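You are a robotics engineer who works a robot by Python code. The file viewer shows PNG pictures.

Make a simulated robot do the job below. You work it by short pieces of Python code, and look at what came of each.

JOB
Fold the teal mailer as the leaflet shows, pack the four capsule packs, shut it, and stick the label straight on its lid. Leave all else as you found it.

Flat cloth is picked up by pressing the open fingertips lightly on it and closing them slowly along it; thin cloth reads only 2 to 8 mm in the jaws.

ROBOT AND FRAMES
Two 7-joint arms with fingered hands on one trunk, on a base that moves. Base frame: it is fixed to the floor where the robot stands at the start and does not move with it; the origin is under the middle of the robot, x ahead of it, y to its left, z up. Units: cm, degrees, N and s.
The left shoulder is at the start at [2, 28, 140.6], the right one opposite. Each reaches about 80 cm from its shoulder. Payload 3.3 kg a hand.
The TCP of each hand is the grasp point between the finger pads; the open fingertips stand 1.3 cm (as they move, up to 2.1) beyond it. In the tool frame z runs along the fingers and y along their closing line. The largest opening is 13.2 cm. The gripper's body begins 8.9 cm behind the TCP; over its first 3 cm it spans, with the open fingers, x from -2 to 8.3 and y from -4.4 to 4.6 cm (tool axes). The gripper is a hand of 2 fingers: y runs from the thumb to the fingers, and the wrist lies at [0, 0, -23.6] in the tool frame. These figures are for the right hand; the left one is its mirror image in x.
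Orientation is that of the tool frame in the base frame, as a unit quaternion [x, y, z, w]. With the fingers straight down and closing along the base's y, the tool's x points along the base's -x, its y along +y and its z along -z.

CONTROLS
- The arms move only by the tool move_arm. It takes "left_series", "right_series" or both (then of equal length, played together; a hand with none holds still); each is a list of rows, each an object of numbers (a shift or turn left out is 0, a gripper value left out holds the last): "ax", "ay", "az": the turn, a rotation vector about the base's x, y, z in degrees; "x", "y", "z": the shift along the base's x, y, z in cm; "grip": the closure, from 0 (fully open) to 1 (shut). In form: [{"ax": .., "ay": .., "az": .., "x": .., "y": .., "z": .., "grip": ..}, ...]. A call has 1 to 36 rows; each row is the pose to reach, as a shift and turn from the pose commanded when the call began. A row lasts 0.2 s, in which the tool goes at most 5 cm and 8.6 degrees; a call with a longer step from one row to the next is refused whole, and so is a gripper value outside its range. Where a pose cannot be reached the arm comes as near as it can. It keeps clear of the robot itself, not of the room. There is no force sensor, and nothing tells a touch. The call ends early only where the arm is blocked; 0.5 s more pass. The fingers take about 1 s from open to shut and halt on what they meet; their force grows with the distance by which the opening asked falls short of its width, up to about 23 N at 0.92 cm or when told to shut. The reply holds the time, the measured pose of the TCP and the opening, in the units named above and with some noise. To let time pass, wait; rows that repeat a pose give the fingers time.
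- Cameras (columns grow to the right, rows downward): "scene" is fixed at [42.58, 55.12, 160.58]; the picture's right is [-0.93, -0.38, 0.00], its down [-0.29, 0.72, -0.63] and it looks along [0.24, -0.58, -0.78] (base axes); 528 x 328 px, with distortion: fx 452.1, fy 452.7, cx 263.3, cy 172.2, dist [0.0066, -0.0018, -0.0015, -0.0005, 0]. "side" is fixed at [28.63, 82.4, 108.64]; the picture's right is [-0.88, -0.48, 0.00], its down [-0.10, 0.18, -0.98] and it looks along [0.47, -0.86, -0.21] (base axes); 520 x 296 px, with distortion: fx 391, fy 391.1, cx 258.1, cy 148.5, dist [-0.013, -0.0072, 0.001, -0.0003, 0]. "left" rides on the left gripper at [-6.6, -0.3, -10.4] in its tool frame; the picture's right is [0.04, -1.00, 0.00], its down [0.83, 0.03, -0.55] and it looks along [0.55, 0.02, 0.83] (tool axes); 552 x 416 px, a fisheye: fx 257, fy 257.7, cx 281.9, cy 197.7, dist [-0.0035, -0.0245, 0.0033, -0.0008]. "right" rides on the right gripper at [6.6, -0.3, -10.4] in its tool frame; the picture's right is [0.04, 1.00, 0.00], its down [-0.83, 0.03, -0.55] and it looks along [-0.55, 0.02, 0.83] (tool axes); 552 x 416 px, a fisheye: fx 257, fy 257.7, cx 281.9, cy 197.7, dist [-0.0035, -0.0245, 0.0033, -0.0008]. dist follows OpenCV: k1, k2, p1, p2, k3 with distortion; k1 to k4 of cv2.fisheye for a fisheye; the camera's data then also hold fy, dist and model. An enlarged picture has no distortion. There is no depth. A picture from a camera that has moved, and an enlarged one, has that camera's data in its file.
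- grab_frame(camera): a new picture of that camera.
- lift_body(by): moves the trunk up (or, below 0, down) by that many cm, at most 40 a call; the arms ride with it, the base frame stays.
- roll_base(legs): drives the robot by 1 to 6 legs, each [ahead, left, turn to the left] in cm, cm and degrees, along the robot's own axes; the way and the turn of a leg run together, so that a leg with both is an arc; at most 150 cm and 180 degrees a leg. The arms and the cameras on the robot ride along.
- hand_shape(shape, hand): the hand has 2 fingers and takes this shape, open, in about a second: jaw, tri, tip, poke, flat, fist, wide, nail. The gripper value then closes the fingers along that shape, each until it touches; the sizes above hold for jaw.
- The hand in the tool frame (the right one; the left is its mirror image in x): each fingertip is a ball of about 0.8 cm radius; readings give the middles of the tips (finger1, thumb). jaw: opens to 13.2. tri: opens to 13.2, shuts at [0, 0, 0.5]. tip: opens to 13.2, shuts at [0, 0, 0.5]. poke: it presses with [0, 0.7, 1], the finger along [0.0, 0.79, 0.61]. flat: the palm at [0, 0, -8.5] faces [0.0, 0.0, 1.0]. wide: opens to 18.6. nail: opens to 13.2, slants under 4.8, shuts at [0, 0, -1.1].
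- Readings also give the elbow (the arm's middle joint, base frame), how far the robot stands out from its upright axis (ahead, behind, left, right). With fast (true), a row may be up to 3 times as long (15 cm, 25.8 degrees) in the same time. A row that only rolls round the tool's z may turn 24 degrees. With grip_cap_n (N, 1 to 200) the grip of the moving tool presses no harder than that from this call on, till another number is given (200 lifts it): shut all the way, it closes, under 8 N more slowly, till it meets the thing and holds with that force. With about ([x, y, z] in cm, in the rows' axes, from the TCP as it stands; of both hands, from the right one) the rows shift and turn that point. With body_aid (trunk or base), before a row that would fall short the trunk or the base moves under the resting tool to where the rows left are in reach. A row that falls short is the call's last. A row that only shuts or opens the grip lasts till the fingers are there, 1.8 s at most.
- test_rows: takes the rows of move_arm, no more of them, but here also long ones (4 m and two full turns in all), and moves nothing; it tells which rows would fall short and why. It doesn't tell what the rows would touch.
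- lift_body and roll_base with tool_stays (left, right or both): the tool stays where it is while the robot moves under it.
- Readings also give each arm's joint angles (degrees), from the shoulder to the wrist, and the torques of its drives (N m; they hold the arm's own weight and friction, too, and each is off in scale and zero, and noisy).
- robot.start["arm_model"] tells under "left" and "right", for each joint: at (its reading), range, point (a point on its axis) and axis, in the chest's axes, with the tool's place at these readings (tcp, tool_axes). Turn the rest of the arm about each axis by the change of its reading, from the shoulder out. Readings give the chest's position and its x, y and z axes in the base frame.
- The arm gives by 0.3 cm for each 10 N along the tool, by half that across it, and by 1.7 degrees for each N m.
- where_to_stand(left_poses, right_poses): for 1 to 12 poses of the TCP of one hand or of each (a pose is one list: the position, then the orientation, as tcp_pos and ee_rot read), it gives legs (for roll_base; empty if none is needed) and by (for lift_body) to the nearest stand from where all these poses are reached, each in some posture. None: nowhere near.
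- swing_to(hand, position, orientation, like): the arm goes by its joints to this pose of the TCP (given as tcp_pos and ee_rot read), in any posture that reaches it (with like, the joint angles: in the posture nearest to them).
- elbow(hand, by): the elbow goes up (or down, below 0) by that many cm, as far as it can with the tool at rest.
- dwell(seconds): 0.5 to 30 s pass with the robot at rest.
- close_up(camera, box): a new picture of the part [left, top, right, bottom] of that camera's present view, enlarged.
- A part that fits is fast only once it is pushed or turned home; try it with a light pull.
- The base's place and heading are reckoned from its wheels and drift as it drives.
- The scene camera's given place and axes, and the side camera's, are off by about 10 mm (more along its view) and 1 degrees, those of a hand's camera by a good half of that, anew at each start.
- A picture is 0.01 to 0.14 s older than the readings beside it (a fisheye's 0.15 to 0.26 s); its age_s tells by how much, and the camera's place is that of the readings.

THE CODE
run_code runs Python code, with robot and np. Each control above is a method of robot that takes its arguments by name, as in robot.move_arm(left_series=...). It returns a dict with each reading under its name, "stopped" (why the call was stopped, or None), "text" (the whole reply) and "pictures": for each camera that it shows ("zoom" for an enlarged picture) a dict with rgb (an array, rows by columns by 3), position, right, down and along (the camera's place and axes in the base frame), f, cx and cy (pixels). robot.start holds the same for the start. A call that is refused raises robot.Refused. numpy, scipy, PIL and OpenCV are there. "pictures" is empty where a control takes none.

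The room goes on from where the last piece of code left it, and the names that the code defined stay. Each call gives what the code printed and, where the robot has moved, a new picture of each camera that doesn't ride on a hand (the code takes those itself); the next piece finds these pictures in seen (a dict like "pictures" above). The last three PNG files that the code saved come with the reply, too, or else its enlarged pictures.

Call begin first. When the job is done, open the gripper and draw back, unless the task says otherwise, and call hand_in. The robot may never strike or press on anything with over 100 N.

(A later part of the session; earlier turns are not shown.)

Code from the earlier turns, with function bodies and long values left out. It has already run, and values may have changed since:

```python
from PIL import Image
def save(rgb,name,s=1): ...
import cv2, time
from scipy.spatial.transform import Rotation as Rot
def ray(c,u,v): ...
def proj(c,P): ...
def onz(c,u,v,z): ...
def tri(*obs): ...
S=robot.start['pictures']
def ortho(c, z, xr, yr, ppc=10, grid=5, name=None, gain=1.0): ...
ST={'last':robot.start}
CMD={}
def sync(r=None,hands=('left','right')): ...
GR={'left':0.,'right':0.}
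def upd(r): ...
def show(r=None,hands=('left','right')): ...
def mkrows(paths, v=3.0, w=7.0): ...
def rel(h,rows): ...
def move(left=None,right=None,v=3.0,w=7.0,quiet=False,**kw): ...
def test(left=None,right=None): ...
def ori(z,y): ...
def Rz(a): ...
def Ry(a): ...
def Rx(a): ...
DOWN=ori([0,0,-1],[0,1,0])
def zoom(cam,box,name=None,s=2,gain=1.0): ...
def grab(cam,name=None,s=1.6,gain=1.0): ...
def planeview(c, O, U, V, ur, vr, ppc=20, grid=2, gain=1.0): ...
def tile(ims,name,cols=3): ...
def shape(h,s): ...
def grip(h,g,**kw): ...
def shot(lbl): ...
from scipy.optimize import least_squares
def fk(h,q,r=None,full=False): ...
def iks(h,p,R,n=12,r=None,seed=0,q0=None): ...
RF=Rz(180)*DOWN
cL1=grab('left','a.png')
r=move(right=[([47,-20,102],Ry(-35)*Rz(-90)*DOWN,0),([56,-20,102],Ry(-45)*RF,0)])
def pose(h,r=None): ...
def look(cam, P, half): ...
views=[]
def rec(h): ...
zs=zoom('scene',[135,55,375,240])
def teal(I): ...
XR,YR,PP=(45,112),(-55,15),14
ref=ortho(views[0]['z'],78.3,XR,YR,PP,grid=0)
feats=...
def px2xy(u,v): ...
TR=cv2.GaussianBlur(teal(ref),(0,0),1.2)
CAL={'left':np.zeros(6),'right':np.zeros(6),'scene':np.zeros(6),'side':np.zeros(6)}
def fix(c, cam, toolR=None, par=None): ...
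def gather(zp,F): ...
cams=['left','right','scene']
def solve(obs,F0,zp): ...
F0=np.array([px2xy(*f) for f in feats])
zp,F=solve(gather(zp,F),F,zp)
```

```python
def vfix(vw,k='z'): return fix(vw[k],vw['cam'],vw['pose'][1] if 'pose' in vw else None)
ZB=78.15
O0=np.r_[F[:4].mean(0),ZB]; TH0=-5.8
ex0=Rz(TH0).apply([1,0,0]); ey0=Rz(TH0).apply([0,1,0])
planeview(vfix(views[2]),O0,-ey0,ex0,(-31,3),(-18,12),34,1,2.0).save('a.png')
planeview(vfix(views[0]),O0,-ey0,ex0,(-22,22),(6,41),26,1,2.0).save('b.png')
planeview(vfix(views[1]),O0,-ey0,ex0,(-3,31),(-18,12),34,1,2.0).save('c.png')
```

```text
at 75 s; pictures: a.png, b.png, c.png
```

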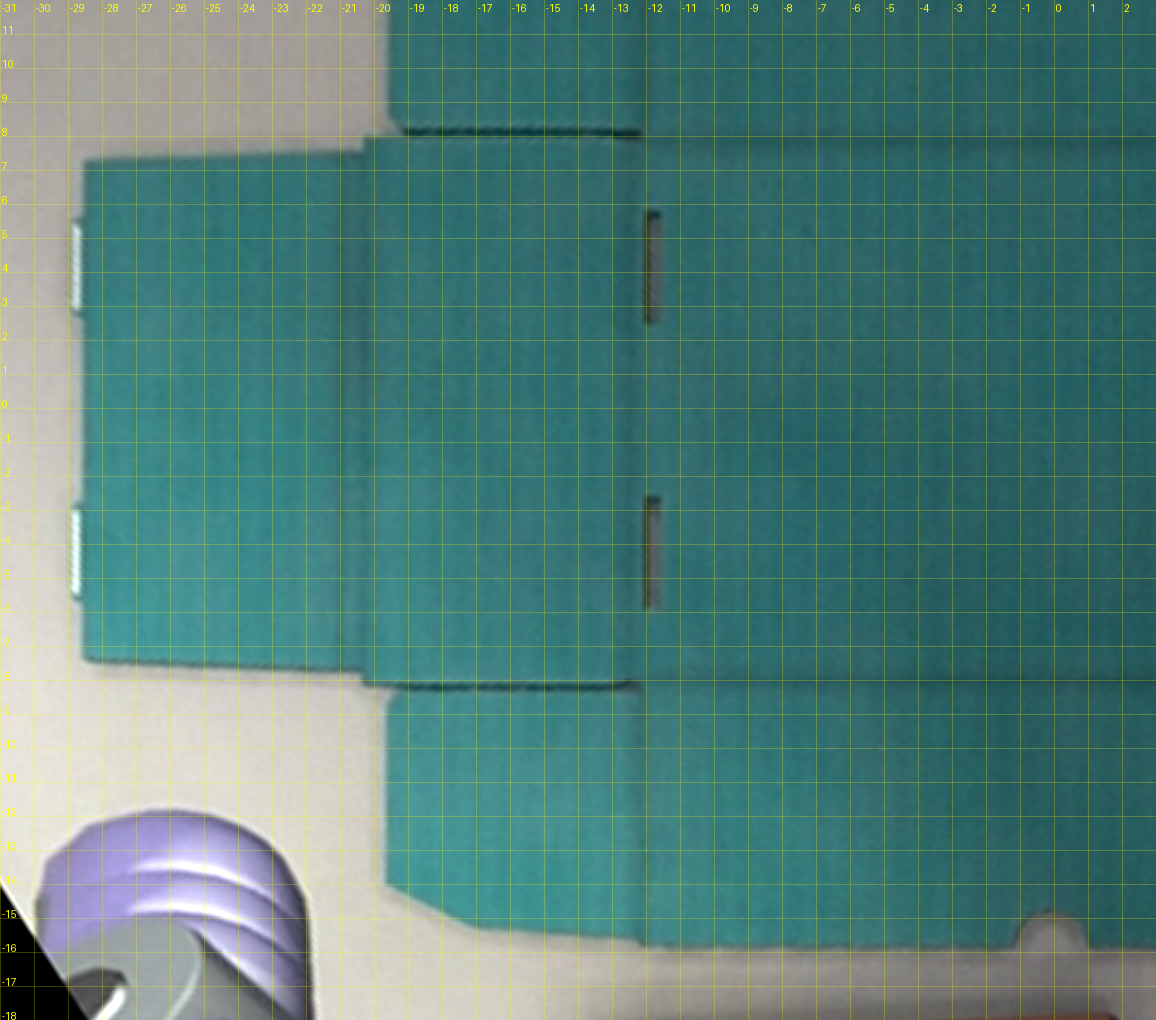

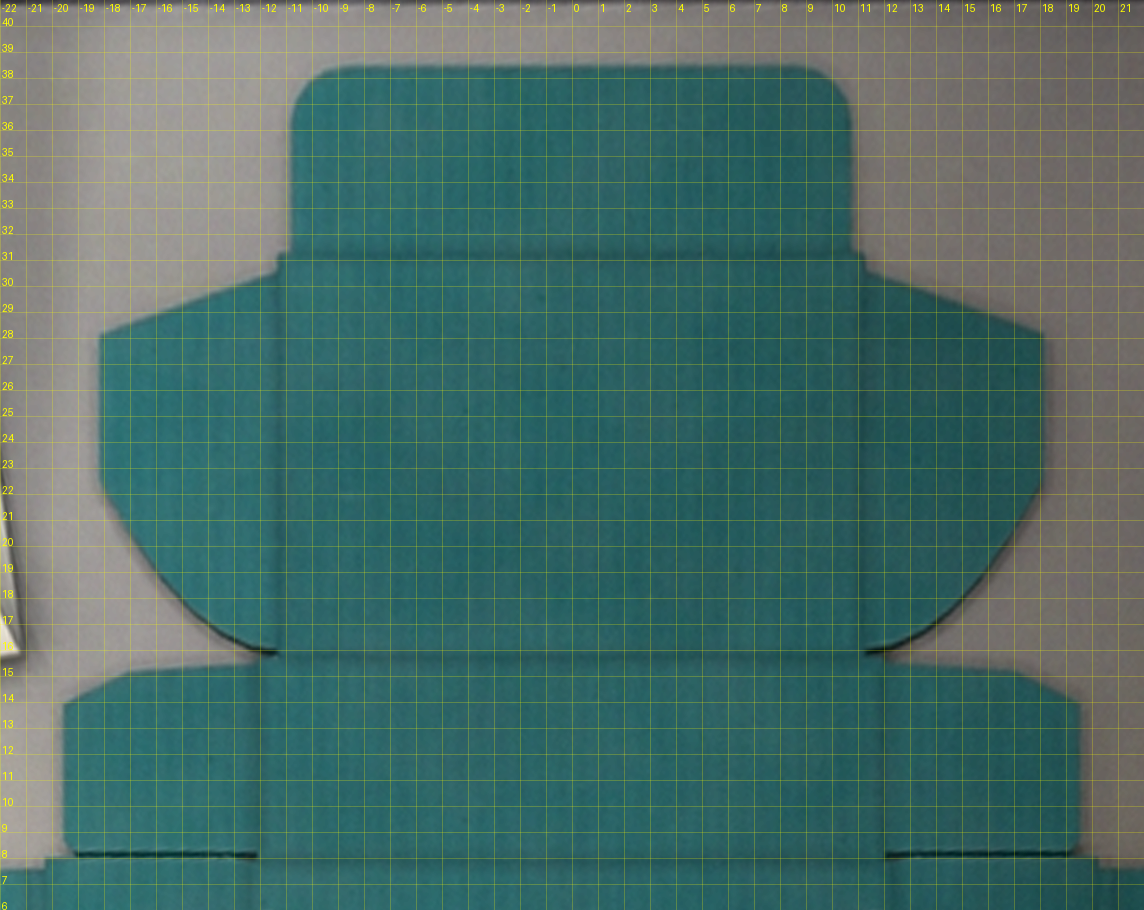

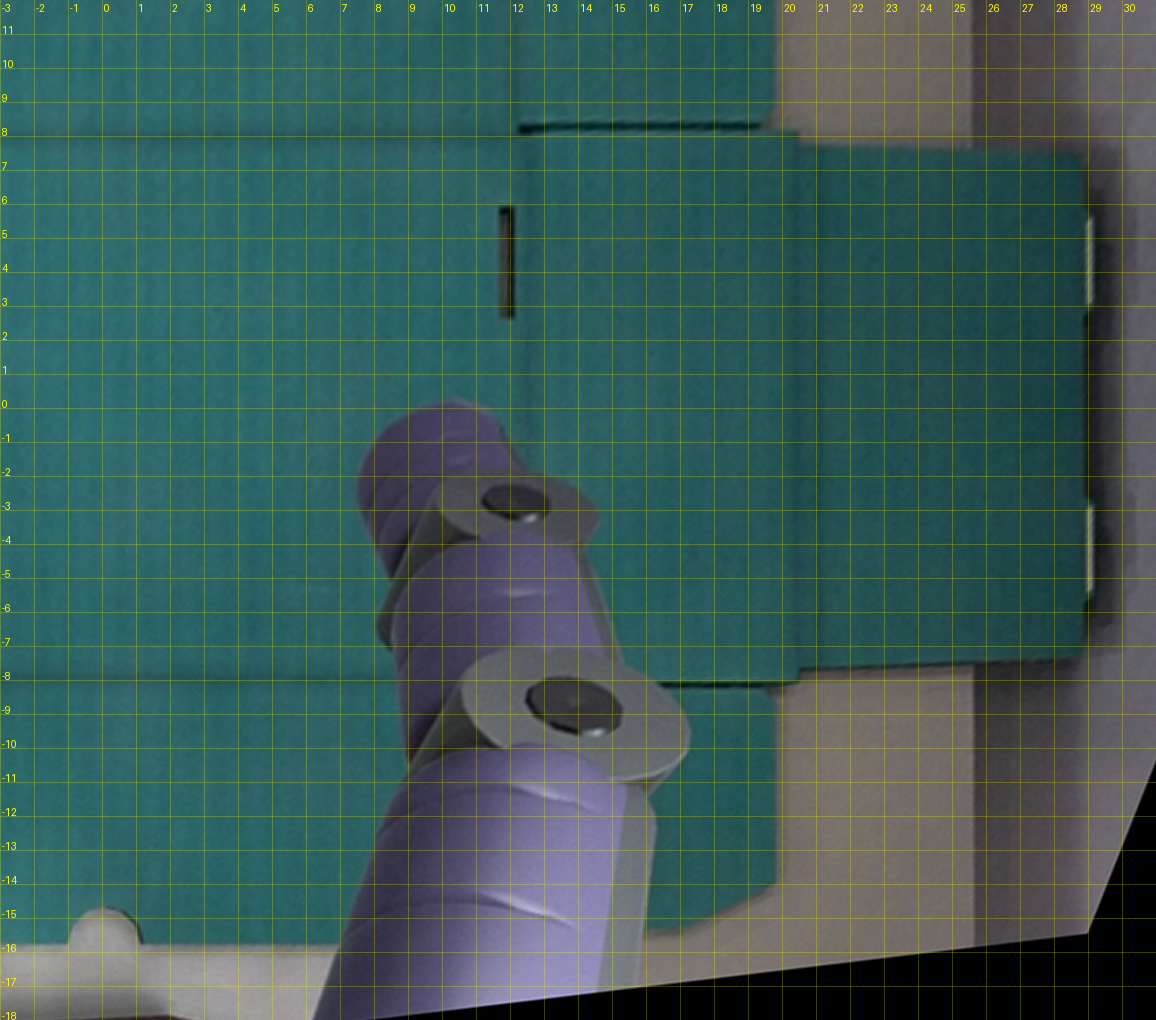

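```python
_move=move
def move(left=None,right=None,tol=1.2,**kw):
    r=_move(left=left,right=right,**kw)
    if 'short' in r['text']:
        print('SHORT:',[l for l in r['text'].split('\n') if 'short' in l]); hs=[h for h,a in (('left',left),('right',right)) if a is not None]
        show(r,hs); sync(r,hs); raise RuntimeError('fell short')
    return r
move(left=[([48,8,102],Rz(-25)*Ry(-40)*DOWN,0)])
move(right=[([46,-20,98],Ry(-35)*Rz(-90)*DOWN,0),([46,-20,100],Ry(-45)*RF,0)])
r=upd(robot.roll_base(legs=[[10,-1.0,-5.5]])); sync(); print(r['text'])
c,z=look('right',[69,-20,78.3],140); z=fix(z,'right',pose('right')[1])
planeview(z,O0,-ey0,ex0,(-31,31),(-30,20),18,2,2.0).save('a.png')
```

```text
left tcp [ 47.93   8.41 101.96] err [-0.07  0.41 -0.04] rerr 0.4 open 13.12 elb [ 30.38  36.88 128.57] q [91, 23, -95, 110, -63, -36, -125]
right tcp [ 45.86 -19.42  99.  ] err [-0.14  0.58 -0.69] rerr 27.6 open 13.21 elb [ 13.82 -35.73 103.02] q [20, 19, -39, 124, 31, -95, 60]
STOPPED stopped in row 22 (right hand): the arm was blocked; the commanded pose is now the measured one
clock: 82.4
left_tcp_pos: [48.03, 8.32, 102.03]
left_ee_rot: [0.2, 0.918, -0.074, 0.334]
left_opening: 13.12
left_shape: jaw
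left_fingertips: [[-0.06, 7.41, 0.52], [0.11, -7.37, 0.39]]
left_joint angles: [90.9, 22.8, -95.3, 110.4, -63.6, -36.3, -124.6]
left_joint torques: [12.15, 0.29, 7.14, 0.51, 0.63, -0.25, 0.04]
left_elbow: [30.06, 36.45, 128.59]
right_tcp_pos: [45.86, -19.42, 99.0]
right_ee_rot: [0.875, 0.338, 0.33, 0.101]
right_opening: 13.21
right_shape: jaw
right_fingertips: [[0.01, 7.32, 0.49], [-0.03, -7.39, 0.59]]
right_joint angles: [20.2, 18.6, -39.0, 123.9, 30.9, -95.2, 60.5]
rig
Traceback (most recent call last):
  File "code17", line 10, in <module>
    move(right=[([46,-20,98],Ry(-35)*Rz(-90)*DOWN,0),([46,-20,100],Ry(-45)*RF,0)])
    ~~~~^^^^^^^^^^^^^^^^^^^^^^^^^^^^^^^^^^^^^^^^^^^^^^^^^^^^^^^^^^^^^^^^^^^^^^^^^^
  File "code17", line 4, in move
    r=_move(left=left,right=right,**kw)
  File "code8", line 59, in move
    show(r,hs); print(r['text'][:600]); sync(r,hs); raise RuntimeError('stopped: '+str(r['stopped']))
                                                    ^^^^^^^^^^^^^^^^^^^^^^^^^^^^^^^^^^^^^^^^^^^^^^^^^
RuntimeError: stopped: stopped in row 22 (right hand): the arm was blocked; the commanded pose is now the measured one
at 82 s; pictures: scene, side
```

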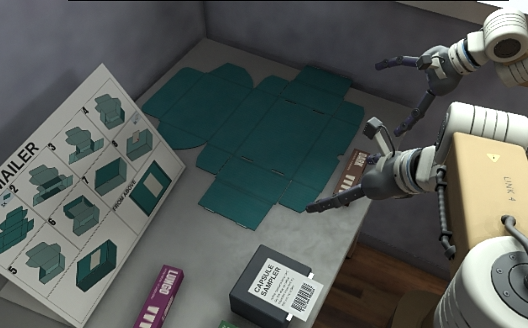

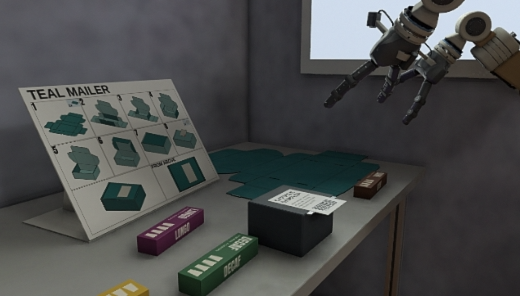

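```python
print(ST['last']['text'])
c=grab('left','a.png'); c=grab('right','b.png')
def T2W(a,b,z=None):
    p=O0+a*ex0+b*ey0; p=p.copy(); p[2]=ZB if z is None else z; return p
def W2T(p):
    d=np.array(p,float)-O0; return np.array([d@ex0,d@ey0,p[2]])
print(W2T(ST['last']['right_elbow']))
```

```text
clock: 82.4
left_tcp_pos: [48.03, 8.32, 102.03]
left_ee_rot: [0.2, 0.918, -0.074, 0.334]
left_opening: 13.12
left_shape: jaw
left_fingertips: [[-0.06, 7.41, 0.52], [0.11, -7.37, 0.39]]
left_joint angles: [90.9, 22.8, -95.3, 110.4, -63.6, -36.3, -124.6]
left_joint torques: [12.15, 0.29, 7.14, 0.51, 0.63, -0.25, 0.04]
left_elbow: [30.06, 36.45, 128.59]
right_tcp_pos: [45.86, -19.42, 99.0]
right_ee_rot: [0.875, 0.338, 0.33, 0.101]
right_opening: 13.21
right_shape: jaw
right_fingertips: [[0.01, 7.32, 0.49], [-0.03, -7.39, 0.59]]
right_joint angles: [20.2, 18.6, -39.0, 123.9, 30.9, -95.2, 60.5]
right_joint torques: [9.72, 4.93, 2.29, 3.42, 0.01, 0.48, 0.06]
right_elbow: [13.82, -35.73, 103.02]
right joints allow a turn about the tool's z of: [130.0, -260.0]
trunk travel left (down, up): [-56.9, 19.1]
robot x, y, heading: [0.24, 0.15, -0.3]
stands out: [52.7, 28.0, 42.5, 42.3]
chest position: [0.71, 0.2, 128.78]
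chest axes: [[0.9999, -0.0001, -0.0119], [0.0001, 1.0, -0.0014], [0.0119, 0.0014, 0.9999]]
stopped in row 22 (right hand): the arm was blocked; the commanded pose is now the measured one
[-53.03 -21.3  103.02]
at 82 s; pictures: a.png, b.png
```

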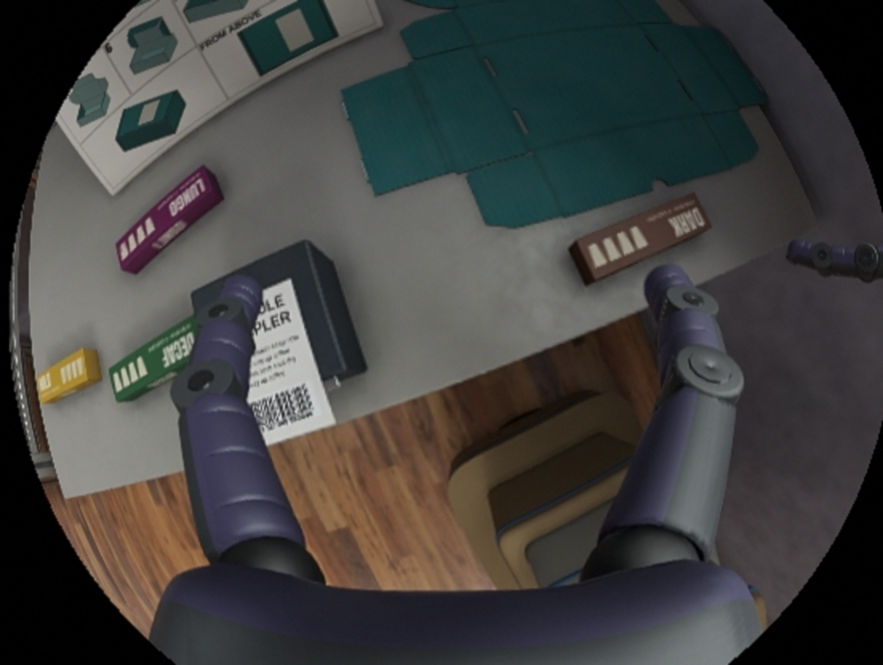

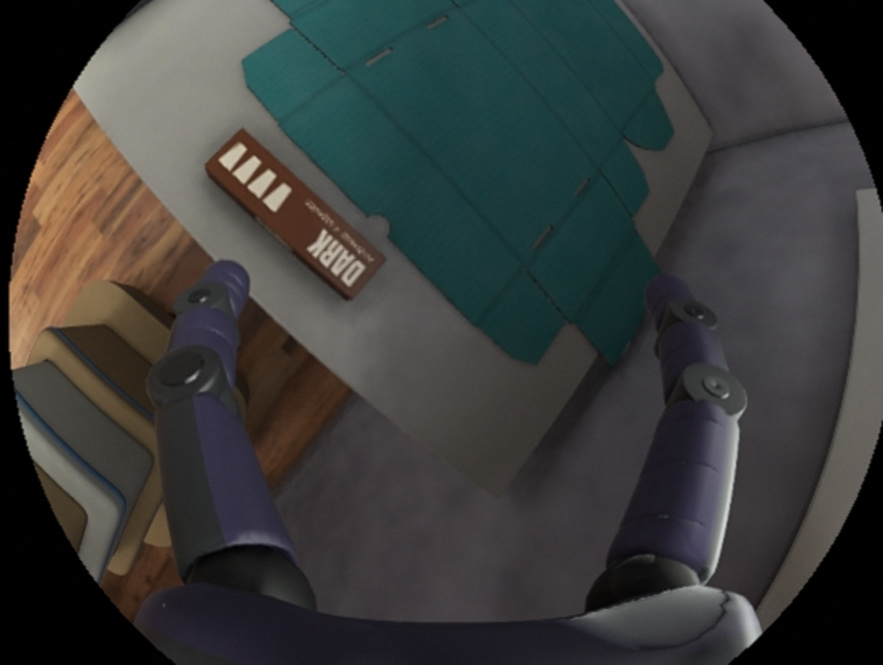

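```python
r=upd(robot.roll_base(legs=[[0,8,0]])); sync(); print(r['stopped'],r['robot x, y, heading'],r['right_joint torques'],r['stands out'])
r=upd(robot.roll_base(legs=[[10.5,-1.0,-10]])); sync(); print(r['stopped'],r['robot x, y, heading'],r['stands out'])
print(W2T(r['right_elbow']),W2T(r['chest position']))
show()
c,z=look('right',[69,-20,78.3],140); z=fix(z,'right',pose('right')[1])
planeview(z,O0,-ey0,ex0,(-31,31),(-30,20),18,2,2.0).save('a.png')
```

```text
None [0.19, 8.16, 0.0] [7.86, -0.54, 2.66, 3.85, 0.14, 0.59, 0.01] [52.7, 28.0, 42.3, 42.5]
None [10.51, 6.17, -9.7] [52.8, 31.1, 42.4, 42.5]
[-48.57 -16.57 103.07] [-59.65  19.9  128.88]
left tcp [ 59.46   6.11 102.03] err [0. 0. 0.] rerr 0.0 open 13.12 elb [ 46.4   37.51 128.63] q [91, 23, -95, 110, -63, -36, -125]
right tcp [ 52.87 -20.83  98.9 ] err [0. 0. 0.] rerr 0.0 open 13.21 elb [ 18.73 -31.48 103.07] q [21, 19, -39, 124, 31, -95, 61]
at 86 s; pictures: scene, side, a.png
```

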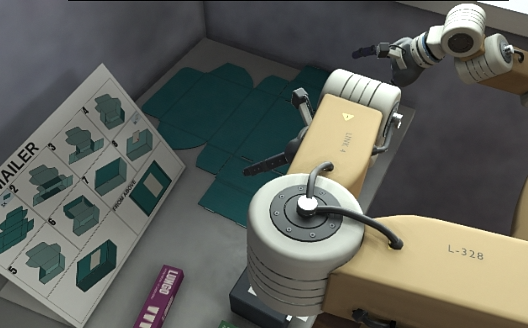

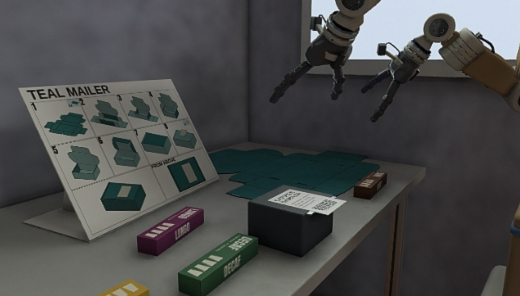

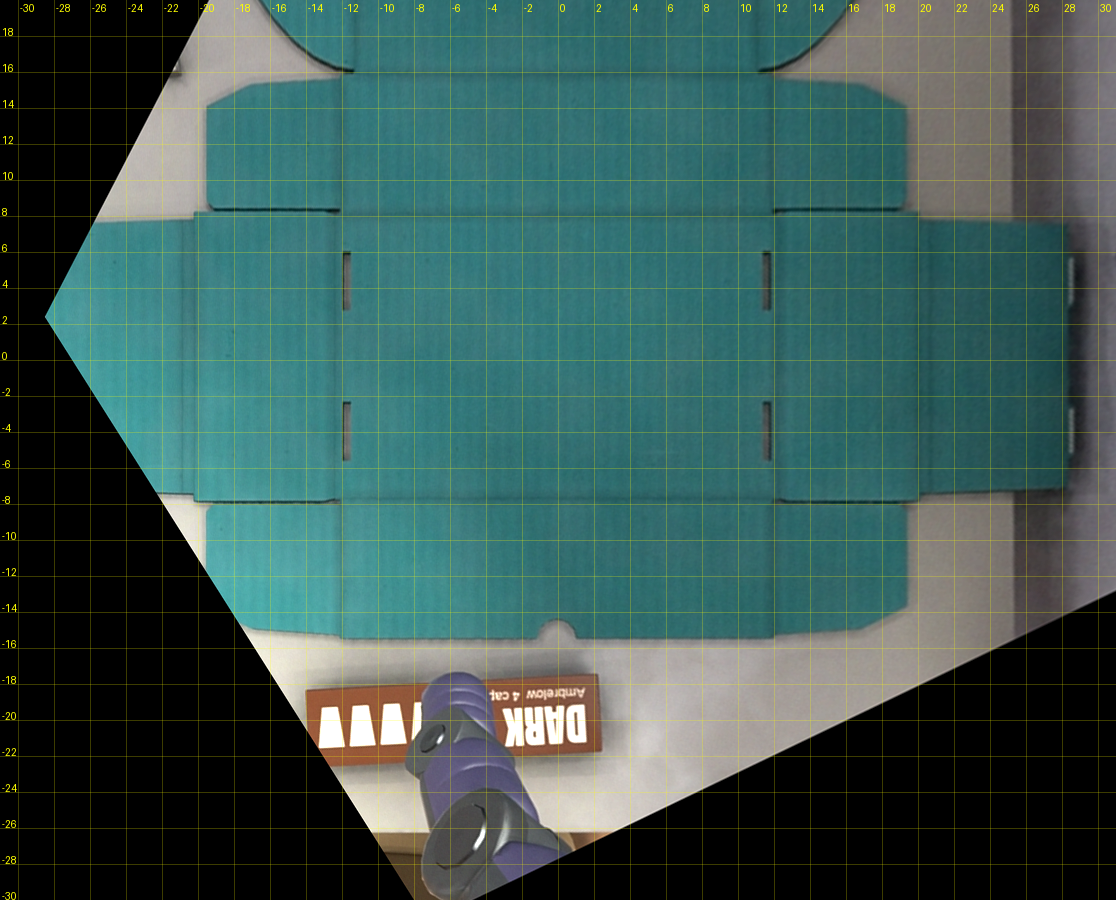

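```python
RT=Rz(TH0)
def P(a,b,z): return T2W(a,b,z)
def oc(h,zd,cd):
    z=np.array(zd,float);z/=np.linalg.norm(z);x=np.array(cd,float);x=x-z*(x@z);x/=np.linalg.norm(x)
    if h=='left': x=-x
    return RT*Rot.from_matrix(np.stack([x,np.cross(z,x),z],1))
def top(c,z,ar,br,ppc=20,grid=1,gain=1.8): return planeview(c,P(0,0,z),-ey0,ex0,(-br[1],-br[0]),ar,ppc,grid,gain)
ims=[]
for zz in (81.3,81.7):
    for c in (vfix(views[0]),vfix(views[2]),vfix(views[10])):
        ims.append(top(c,zz,(-25,-15),(-4,16),24))
tile(ims,'a.png',3)
```

```text
at 86 s; pictures: a.png
```

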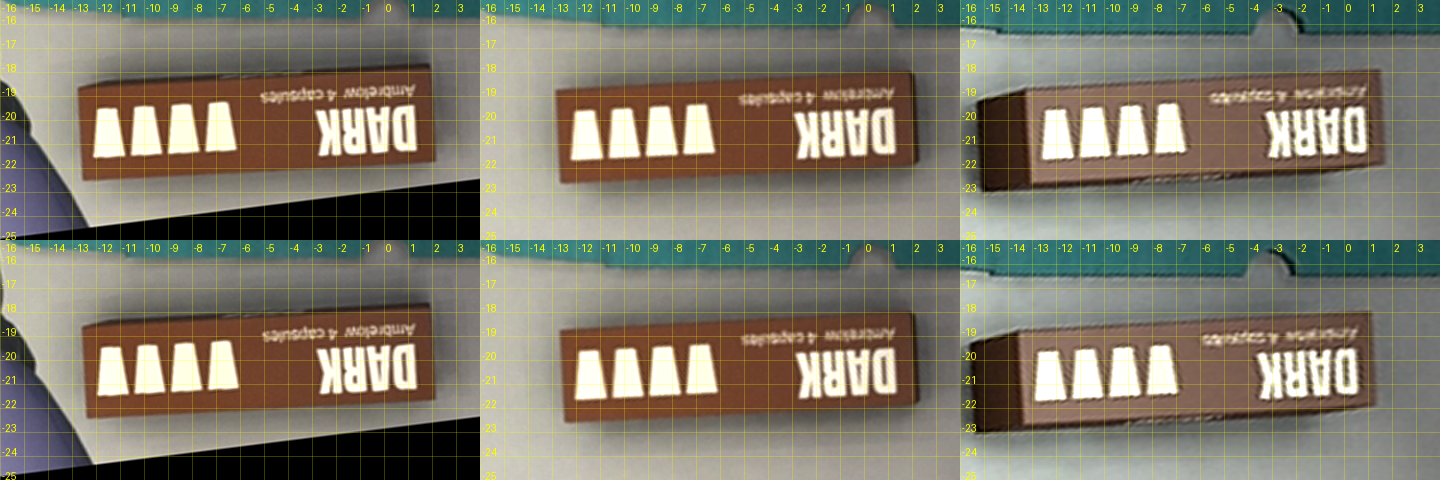

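```python
top(fix(cL1,'left',Ry(-40)*DOWN),80.8,(-32,22),(20,100),13,2,1.3).save('a.png')
for cd in ([0,-1,0],[0,1,0]):
  for s in iks('left',P(-20.2,5.4,90),oc('left',[0,-0.15,-1],cd),n=14):
    print(cd,np.round(s[0]).astype(int),W2T(s[1]),round(s[2]))
```

```text
at 86 s; pictures: a.png
```

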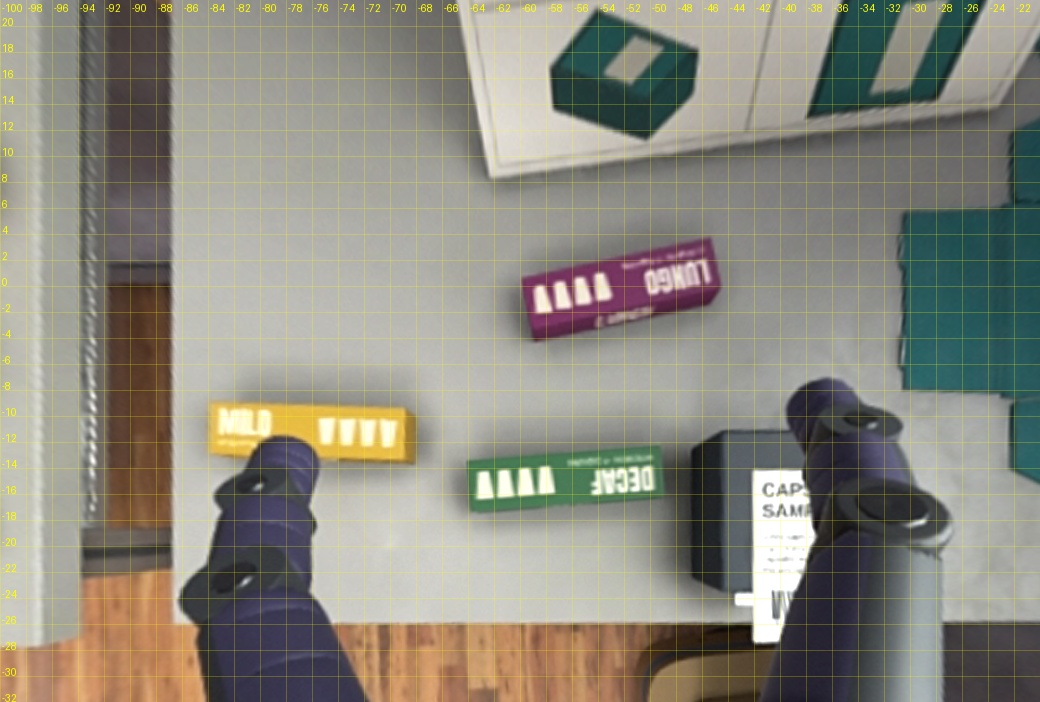

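```python
c=grab('side')
o,d=ray(c,492,268); 
for y in (18,12): print(W2T(o+d*(y-o[1])/d[1]))
r=upd(robot.lift_body(by=-7)); sync(); print(r['chest position'],r['chest axes'][0],r['stands out'])
zoom('side',[400,170,520,296],'a.png',1.5,2)
for p,zd,cd in [((-20.2,7,80),[0,-0.5,-0.866],[0,-1,0]),((-20.2,7,80),[0,-0.25,-0.97],[0,-1,0]),((-2,67,80),[0.5,0,-0.866],[1,0,0])]:
  for s in iks('left',P(*p),oc('left',zd,cd),n=8):
    print(p,zd,np.round(s[0]).astype(int),W2T(s[1]),round(s[2]))
```

```text
[-48.75  33.14  78.6 ]
[-48.61  27.13  75.8 ]
[11.47, 5.95, 121.75] [0.9856, -0.1674, -0.0233] [52.7, 31.1, 42.3, 41.6]
(-20.2, 7, 80) [0, -0.5, -0.866] [  89  -16 -140   62  -12   16 -169] [-29.45  36.24 118.79] 3
(-20.2, 7, 80) [0, -0.5, -0.866] [ 69  -9 -90  51 -52  -3 146] [-30.4   38.91 111.13] 14
(-20.2, 7, 80) [0, -0.5, -0.866] [  90  -16 -141   62  -11   17 -168] [-29.47  36.17 118.87] 4
(-20.2, 7, 80) [0, -0.5, -0.866] [  90  -16 -141   62  -11   17 -169] [-29.47  36.2  118.84] 3
(-20.2, 7, 80) [0, -0.5, -0.866] [ 53 -13 -47  43 -64 -36 115] [-33.53  37.86 106.14] 10
(-20.2, 7, 80) [0, -0.5, -0.866] [  91  -17 -144   62   -8   17 -165] [-29.61  35.79 119.22] 3
(-2, 67, 80) [0.5, 0, -0.866] [  75   51 -104   57  -33   -2 -167] [-35.26  67.44 115.46] 5
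(-2, 67, 80) [0.5, 0, -0.866] [ 53  48 -52  52 -48 -19 165] [-37.11  66.88 110.17] 7
(-2, 67, 80) [0.5, 0, -0.866] [ 45  43 -28  50 -52 -30 151] [-37.71  65.73 107.64] 21
(-2, 67, 80) [0.5, 0, -0.866] [  78   50 -111   58  -30    0 -163] [-34.91  67.28 116.2 ] 9
(-2, 67, 80) [0.5, 0, -0.866] [  77   51 -108   57  -32   -1 -164] [-35.06  67.36 115.89] 8
(-2, 67, 80) [0.5, 0, -0.866] [ 48   3  49  58  32 -66  16] [-33.5   49.85 103.33] 26
(-2, 67, 80) [0.5, 0, -0.866] [ 42   5  42  61  14 -70  38] [-35.54  51.15 101.24] 28
(-2, 67, 80) [0.5, 0, -0.866] [  76   51 -105   57  -33   -1 -166] [-35.21  67.42 115.58] 6
at 87 s; pictures: scene, side, a.png
```

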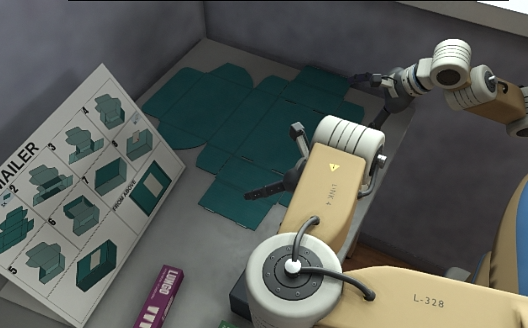

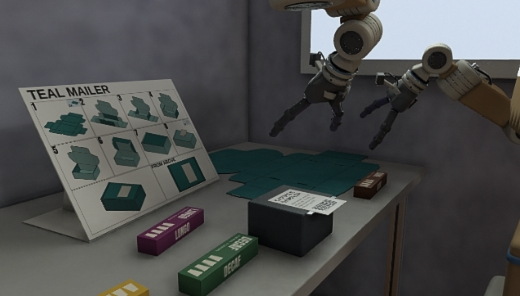

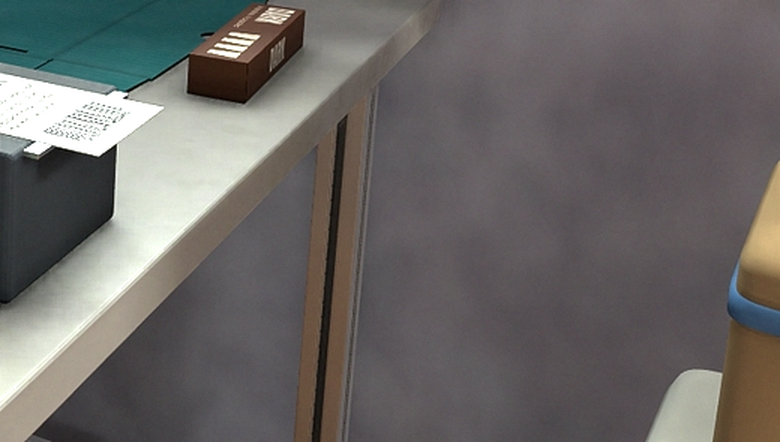

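```python
def showT(hands=('left','right'),r=None):
    r=r or ST['last']
    for h in hands:
        R=RT.inv()*Rot.from_quat(r[h+'_ee_rot'])
        print(h,'T',W2T(r[h+'_tcp_pos']),'err',RT.inv().apply(np.array(r[h+'_tcp_pos'])-CMD[h][0]),'rerr %.1f'%np.degrees((Rot.from_quat(r[h+'_ee_rot'])*CMD[h][1].inv()).magnitude()),'z',R.apply([0,0,1]),'open',r[h+'_opening'],'elb',np.round(W2T(r[h+'_elbow'])),'q',np.round(r[h+'_joint angles']).astype(int).tolist())
    if r['stopped']: print('STOPPED',r['stopped'])
def show(r=None,hands=('left','right')): showT(hands,r)
def swing(h,p,R,like=None):
    kw={} if like is None else dict(like=[float(x) for x in like])
    r=upd(robot.swing_to(hand=h,position=[float(x) for x in p],orientation=[float(x) for x in R.as_quat()],**kw))
    if r['stopped']: sync(r,[h]); show(r,[h]); raise RuntimeError(r['stopped'])
    CMD[h]=[np.array(p,float),R]; show(r,[h]); return r
def listik(h,p,R,n=14):
    ss=sorted(iks(h,p,R,n=n),key=lambda s:s[1][2])
    for s in ss: print('  ',np.round(s[0]).astype(int),np.round(W2T(s[1])),round(s[2]))
    return ss
def roll(da,db,dth=0,**kw):
    # shift given in table axes
    hd=ST['last']['robot x, y, heading'][2]; v=Rz(TH0-hd).apply([da,db,0])
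    r=upd(robot.roll_base(legs=[[float(v[0]),float(v[1]),float(dth)]],**kw)); sync()
    print('chest',W2T(r['chest position']),'head',r['robot x, y, heading'][2]-TH0,r['stopped']); return r
move(right=[(P(-22,-8,100),None)])
roll(4,0)
Rg=Rz(3)*oc('left',[0,-0.42,-0.9],[0,1,0])
ss=listik('left',P(-20.2,12,96),Rg); ss=listik('left',P(-20.2,6.5,80),Rg)
```

```text
right T [-21.43  -7.65  99.43] err [ 0.57  0.35 -0.57] rerr 0.1 z [ 0.65  0.   -0.76] open 13.22 elb [-48. -23.  99.] q [26, 31, -37, 144, 39, -115, 58]
SHORT: ['right hand out of reach, approached as far as the arm can: row 4 (row 4: joint 4, 6 at its end (1 is at the shoulder); short by 0.6 cm and 0.0 degrees)']
right T [-21.43  -7.65  99.43] err [ 0.57  0.35 -0.57] rerr 0.1 z [ 0.65  0.   -0.76] open 13.22 elb [-48. -23.  99.] q [26, 31, -37, 144, 39, -115, 58]
Traceback (most recent call last):
  File "code23", line 23, in <module>
    move(right=[(P(-22,-8,100),None)])
    ~~~~^^^^^^^^^^^^^^^^^^^^^^^^^^^^^^
  File "code17", line 7, in move
    show(r,hs); sync(r,hs); raise RuntimeError('fell short')
                            ^^^^^^^^^^^^^^^^^^^^^^^^^^^^^^^^
RuntimeError: fell short
at 89 s; pictures: scene, side
```

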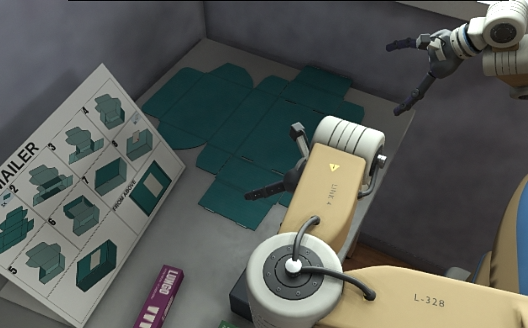

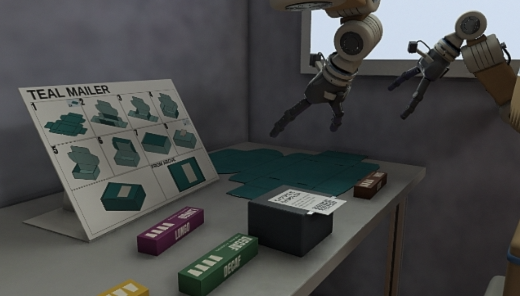

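```python
print(ST['last']['right_joint torques'],ST['last']['stands out'])
def elb(h='right'): return W2T(ST['last'][h+'_elbow'])
def move(left=None,right=None,v=3.0,w=7.0,quiet=False,chunk=None,elim=-19.5,**kw):
    paths={}
    if left is not None: paths['left']=left
    if right is not None: paths['right']=right
    out=mkrows(paths,v,w); hs=list(out); N=len(out[hs[0]]); i=0
    while i<N:
        ch=chunk or 36
        if 'right' in hs and chunk is None:
            # short calls for the right arm, so that the elbow can be watched
            e=elb()[1]; budget=max(3.0,(e+22.5)*1.2); ch=0; acc=0; pp,RR=CMD['right']
            while i+ch<N and ch<36:
                p,R,g=out['right'][i+ch]; acc+=np.linalg.norm(p-pp)+0.3*np.degrees((R*RR.inv()).magnitude()); pp,RR=p,R
                if acc>budget and ch>0: break
                ch+=1
        j=min(N,i+ch)
        for h in hs:
            for m in range(i,j):
                if np.degrees((out[h][m][1]*CMD[h][1].inv()).magnitude())>170: j=max(i+1,m);break
        e0=elb()[1]
        r=upd(robot.move_arm(**{h+'_series':rel(h,out[h][i:j]) for h in hs},**kw))
        for h in hs:
            CMD[h]=[out[h][j-1][0],out[h][j-1][1]]; GR[h]=out[h][j-1][2]
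        if r['stopped'] or 'short' in r['text']:
            print([l for l in r['text'].split('\n') if 'short' in l or 'stopped' in l]); show(r,hs); sync(r,hs); raise RuntimeError('stopped or short')
        if 'right' in hs and elb()[1]<elim and elb()[1]<e0-0.2:
            show(r,hs); raise RuntimeError('right elbow near the wall')
        i=j
    if not quiet: show(r,hs)
    return r
def lift(by,**kw):
    r=upd(robot.lift_body(by=float(by),**kw)); sync(); print('chest',W2T(r['chest position']),r['stopped']); return r
move(right=[(P(-17,-5,93),None)])
lift(7,tool_stays='right'); show()
roll(4,0)
Rg=Rz(3)*oc('left',[0,-0.42,-0.9],[0,1,0])
ss=listik('left',P(-20.2,12,96),Rg); print(); ss=listik('left',P(-20.2,6.5,80),Rg)
```

```text
[7.91, 1.98, 2.76, 2.64, -0.01, 0.56, 0.08] [52.7, 31.1, 42.3, 48.9]
right T [-17.14  -4.81  92.94] err [-0.14  0.19 -0.06] rerr 0.0 z [ 0.65  0.   -0.76] open 13.22 elb [-49. -19.  97.] q [22, 24, -41, 129, 41, -98, 54]
chest [-59.72  20.08 128.82] None
left T [-11.8   25.13 102.14] err [0. 0. 0.] rerr 0.0 z [ 0.56 -0.31 -0.77] open 13.12 elb [-28.  55. 126.] q [84, 24, -85, 109, -70, -39, -128]
right T [-17.21  -4.8   93.05] err [0. 0. 0.] rerr 0.0 z [ 0.65  0.   -0.76] open 13.22 elb [-55. -12. 100.] q [7, 11, -31, 119, 46, -81, 34]
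chest [-55.91  19.89 128.71] head -3.6000000000000005 None
   [ 68   0 -68  82 -81 -21 -13] [-25.  44. 119.] 3
   [ 68   0 -68  81 -81 -21 -13] [-25.  44. 119.] 3
   [ 69   1 -69  82 -81 -21 -13] [-25.  44. 119.] 3
   [ 69   1 -69  82 -80 -21 -13] [-25.  44. 119.] 4
   [ 69   1 -70  82 -80 -20 -13] [-25.  44. 119.] 4
   [ 73   2 -76  83 -75 -16 -10] [-25.  44. 121.] 9
   [ 77   3 -82  85 -71 -13  -8] [-24.  45. 122.] 13
   [ 77   3 -82  85 -71 -12  -7] [-24.  45. 122.] 13
   [  94    1 -108   90  -47    1    6] [-24.  44. 130.] 24

   [ 33 -20 -31  46 -41 -59 -97] [-37.  36. 107.] 3
   [ 40 -17 -43  42 -49 -49 -81] [-34.  36. 109.] 6
   [ 47 -15 -60  39 -53 -34 -64] [-32.  36. 111.] 8
   [ 56 -15 -82  40 -51 -18 -45] [-31.  36. 113.] 8
   [ 56 -15 -83  40 -51 -17 -44] [-30.  36. 114.] 8
   [ 56 -15 -83  40 -51 -17 -44] [-30.  36. 114.] 8
   [  62  -16 -100   44  -46   -6  -29] [-29.  36. 115.] 7
at 94 s; pictures: scene, side
```

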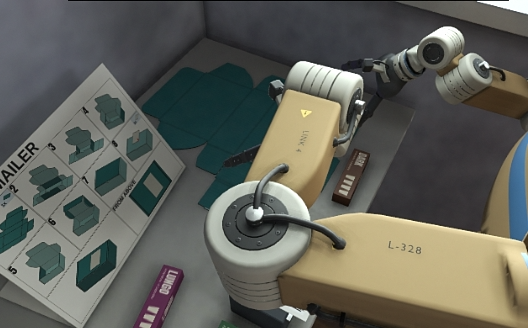

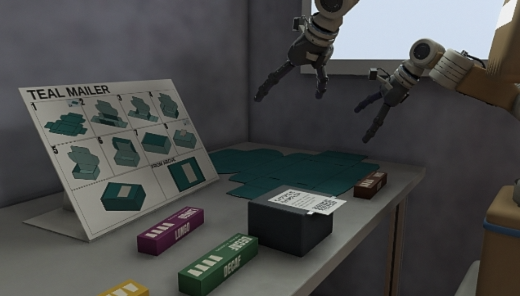

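```python
move(right=[(P(-8,-11,95),None)])
test(left=[(P(-20.2,12,96),Rg,0.5),(P(-20.2,6.5,86),Rg,0.5),(P(-20.2,6.5,80),Rg,0.5)])
move(left=[(P(-20.2,14,98),Rg,0.5),(P(-20.2,8,87),Rg,0.5)])
robot.dwell(seconds=0.5)
def hcam(h,Pt=None,half=120):
    r=upd(robot.dwell(seconds=0.5)); R=pose(h,r)[1]
    if Pt is None: return fix(robot.grab_frame(camera=h)['pictures'][h],h,R)
    c,z=look(h,Pt,half); return fix(z,h,R)
c=hcam('left'); save(c['rgb'],'a.png',1.5)
top(c,80.8,(-27,-13),(-4,16),30).save('b.png')
```

```text
right T [ -8.26 -11.18  95.08] err [-0.26 -0.18  0.08] rerr 0.4 z [ 0.64  0.01 -0.77] open 13.22 elb [-47.  -5. 101.] q [14, -7, 0, 112, 32, -84, 13]
left hand would fall short: row 3 (row 3: the arm would meet the robot's body; short by 0.4 cm and 0.0 degrees; the last pose is in reach with the trunk moved by -5.0 cm; with body_aid the robot looks for a place from which the rows are in reach)
left fingertips at the last pose, as now bent (base frame): [[42.0, -11.4, 79.4], [56.8, -12.1, 79.5]]
left T [-19.85   7.76  86.85] err [ 0.35 -0.24 -0.15] rerr 0.4 z [ 0.02 -0.42 -0.91] open 6.6 elb [-26.  40. 119.] q [71, -7, -95, 66, -54, -10, -17]
at 102 s; pictures: scene, side, a.png, b.png
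```

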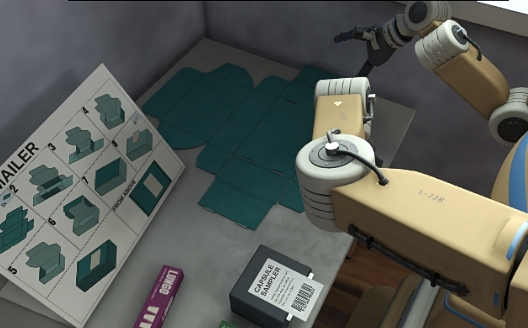

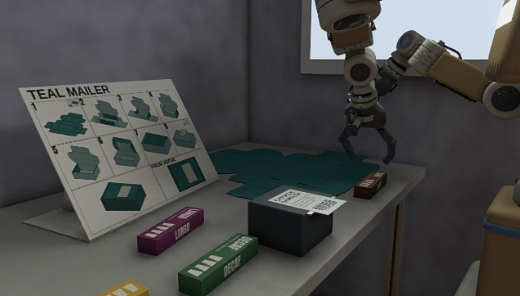

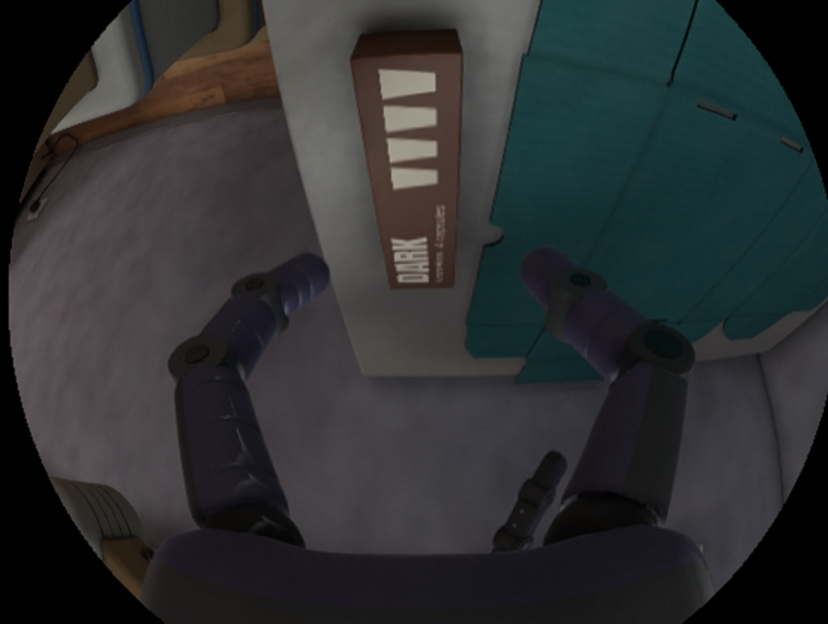

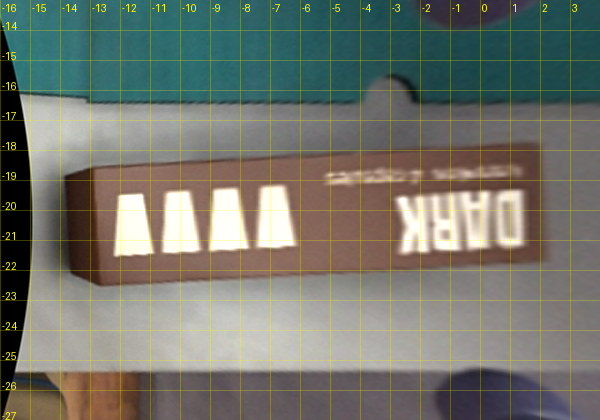

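```python
move(left=[(P(-20.1,7.5,89),Rg)],right=[(P(-8,-11,99),None)],quiet=True)
lift(-4)
move(left=[(P(-20.3,6.6,82),Rg),(P(-20.3,5.8,80.0),Rg)],v=1.5)
r=grip('left',1,grip_cap_n=10); print(r['left_opening'],r['left_fingertips'])
move(left=[(P(-20.3,6.5,84),Rg),(P(-20.3,12,95),Rg)],v=2)
save(hcam('left')['rgb'],'a.png',1.2)
```

```text
chest [-55.67  19.84 124.76] None
left T [-20.11   5.64  80.  ] err [ 0.19 -0.16  0.  ] rerr 0.4 z [ 0.02 -0.42 -0.91] open 6.6 elb [-28.  37. 113.] q [66, -13, -93, 53, -53, -12, -26]
3.48 [[0.04, 2.51, 0.48], [0.01, -2.56, 0.55]]
left T [-20.05  11.93  94.99] err [ 0.25 -0.07 -0.01] rerr 0.4 z [ 0.02 -0.42 -0.91] open 3.48 elb [-23.  45. 121.] q [84, 3, -83, 89, -71, -8, 0]
at 111 s; pictures: scene, side, a.png
```

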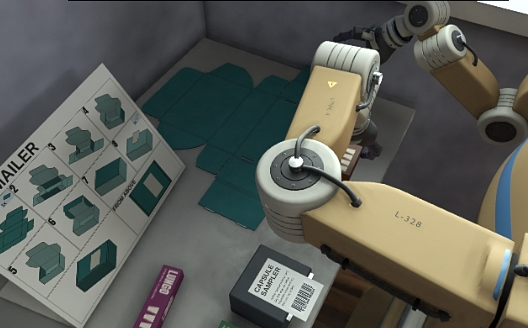

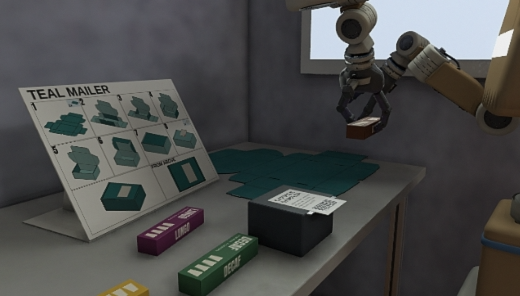

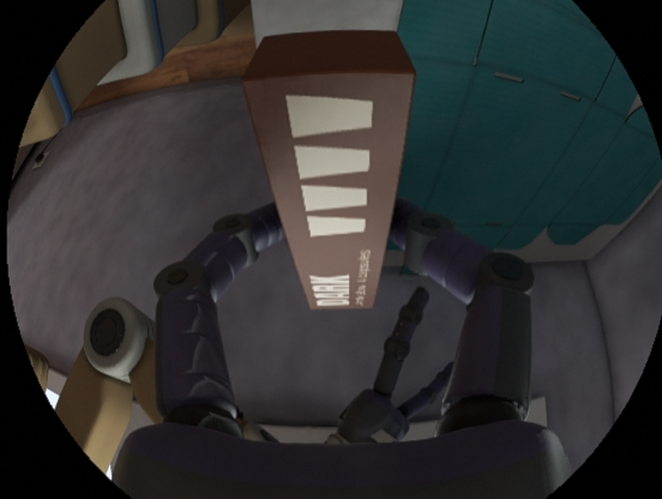

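```python
Rp=Rz(12)*Rg
path=[(P(-15,40,97),Rz(15)*Rg),(P(-19.5,73.5,92),Rp),(P(-19.5,73.5,80.1),Rp)]
t=test(left=path)
if 'every row' in t['text']:
    move(left=path[:2]); move(left=[(P(-19.5,73.5,82),Rp),path[2]],v=1.5)
    grip('left',0.5); move(left=[(P(-19.5,73.5,92),Rp)])
    save(hcam('left')['rgb'],'a.png',1.2)
```

```text
every row is in reach
left fingertips at the last pose, as now bent (base frame): [[54.3, 54.5, 79.6], [59.4, 55.4, 79.7]]
left T [-19.24  73.53  91.89] err [ 0.26  0.03 -0.11] rerr 0.6 z [ 0.11 -0.4  -0.91] open 3.48 elb [-40.  74. 124.] q [84, 75, -93, 56, -80, 29, -89]
left T [-19.27  73.5   80.1 ] err [ 0.23 -0.    0.  ] rerr 0.5 z [ 0.11 -0.4  -0.91] open 3.48 elb [-37.  72. 118.] q [65, 65, -101, 44, -56, 40, -85]
left T [-19.49  73.38  91.87] err [ 0.01 -0.12 -0.13] rerr 0.8 z [ 0.12 -0.4  -0.91] open 6.53 elb [-41.  75. 124.] q [87, 76, -98, 58, -78, 30, -87]
at 121 s; pictures: scene, side, a.png
```

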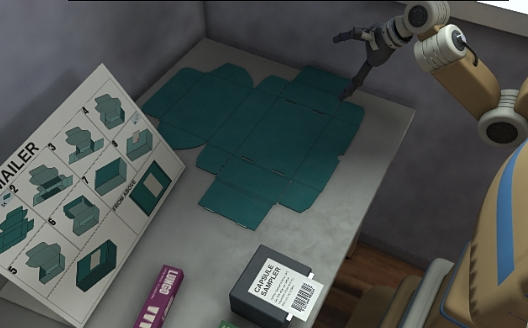

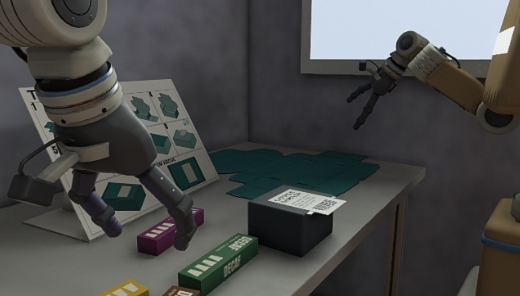

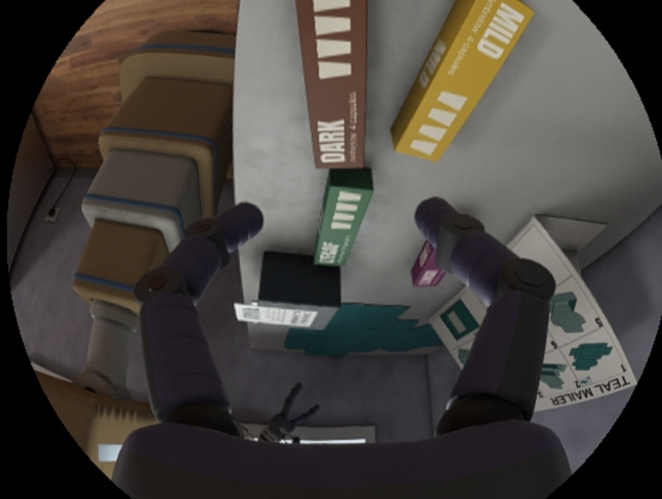

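```python
move(left=[(P(-20,58,100),Rz(30)*Rg,0.5)],quiet=True)
lift(3)
Rd=oc('right',[0.5,0,-0.866],[1,0,0])
move(right=[(P(-5,-2,92),Rd,0.15),(P(-4,0,82),Rd,0.15)])
def jac(h,r=None):
    r=r or ST['last']; q=np.array(r[h+'_joint angles']); p0,R0=fk(h,q,r); J=np.zeros((6,7))
    for i in range(7):
        qq=q.copy();qq[i]+=0.05;p1,R1=fk(h,qq,r); J[:3,i]=(p1-p0)/100/np.radians(0.05); J[3:,i]=Rot.from_matrix(R1@R0.T).as_rotvec()/np.radians(0.05)
    return J
def force(h,t0,r=None):
    r=r or ST['last']; J=jac(h,r)[:3]; dt=np.array(r[h+'_joint torques'])-t0
    W=np.diag([1,1,1,1,2,2,2.]); return RT.inv().apply(np.linalg.lstsq(W@J.T,W@dt,rcond=None)[0])
move(right=[(P(-4,0,80.4),Rd)],v=1,quiet=True); t0=np.array(ST['last']['right_joint torques'])
for z in (80.0,79.7,79.5,79.3,79.1,78.9):
    r=move(right=[(P(-4,0,z),Rd)],quiet=True); f=force('right',t0)
    print(z,W2T(r['right_tcp_pos']),r['right_fingertips'],f)
    if r['right_tcp_pos'][2]-z>0.25 : break
```

```text
chest [-55.93  20.23 127.69] None
right T [-4.1  -0.06 81.92] err [-0.1  -0.06 -0.08] rerr 0.3 z [ 0.5   0.   -0.87] open 10.93 elb [-43.  -5. 102.] q [22, -7, -16, 74, 19, -66, 84]
80.0 [-3.96 -0.08 79.83] [[-0.03, 6.42, 0.52], [0.01, -6.37, 0.4]] [-0.24  0.03  0.7 ]
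79.7 [-3.96 -0.05 79.65] [[-0.03, 6.42, 0.52], [0.01, -6.37, 0.4]] [ 0.65 -0.41 -2.19]
79.5 [-3.96 -0.03 79.62] [[-0.03, 6.42, 0.52], [0.0, -6.49, 0.44]] [-0.49 -0.53 -4.5 ]
79.3 [-3.98 -0.09 79.64] [[-0.03, 6.42, 0.52], [-0.02, -6.38, 0.48]] [ 2.62  0.2  -9.84]
at 132 s; pictures: scene, side
```

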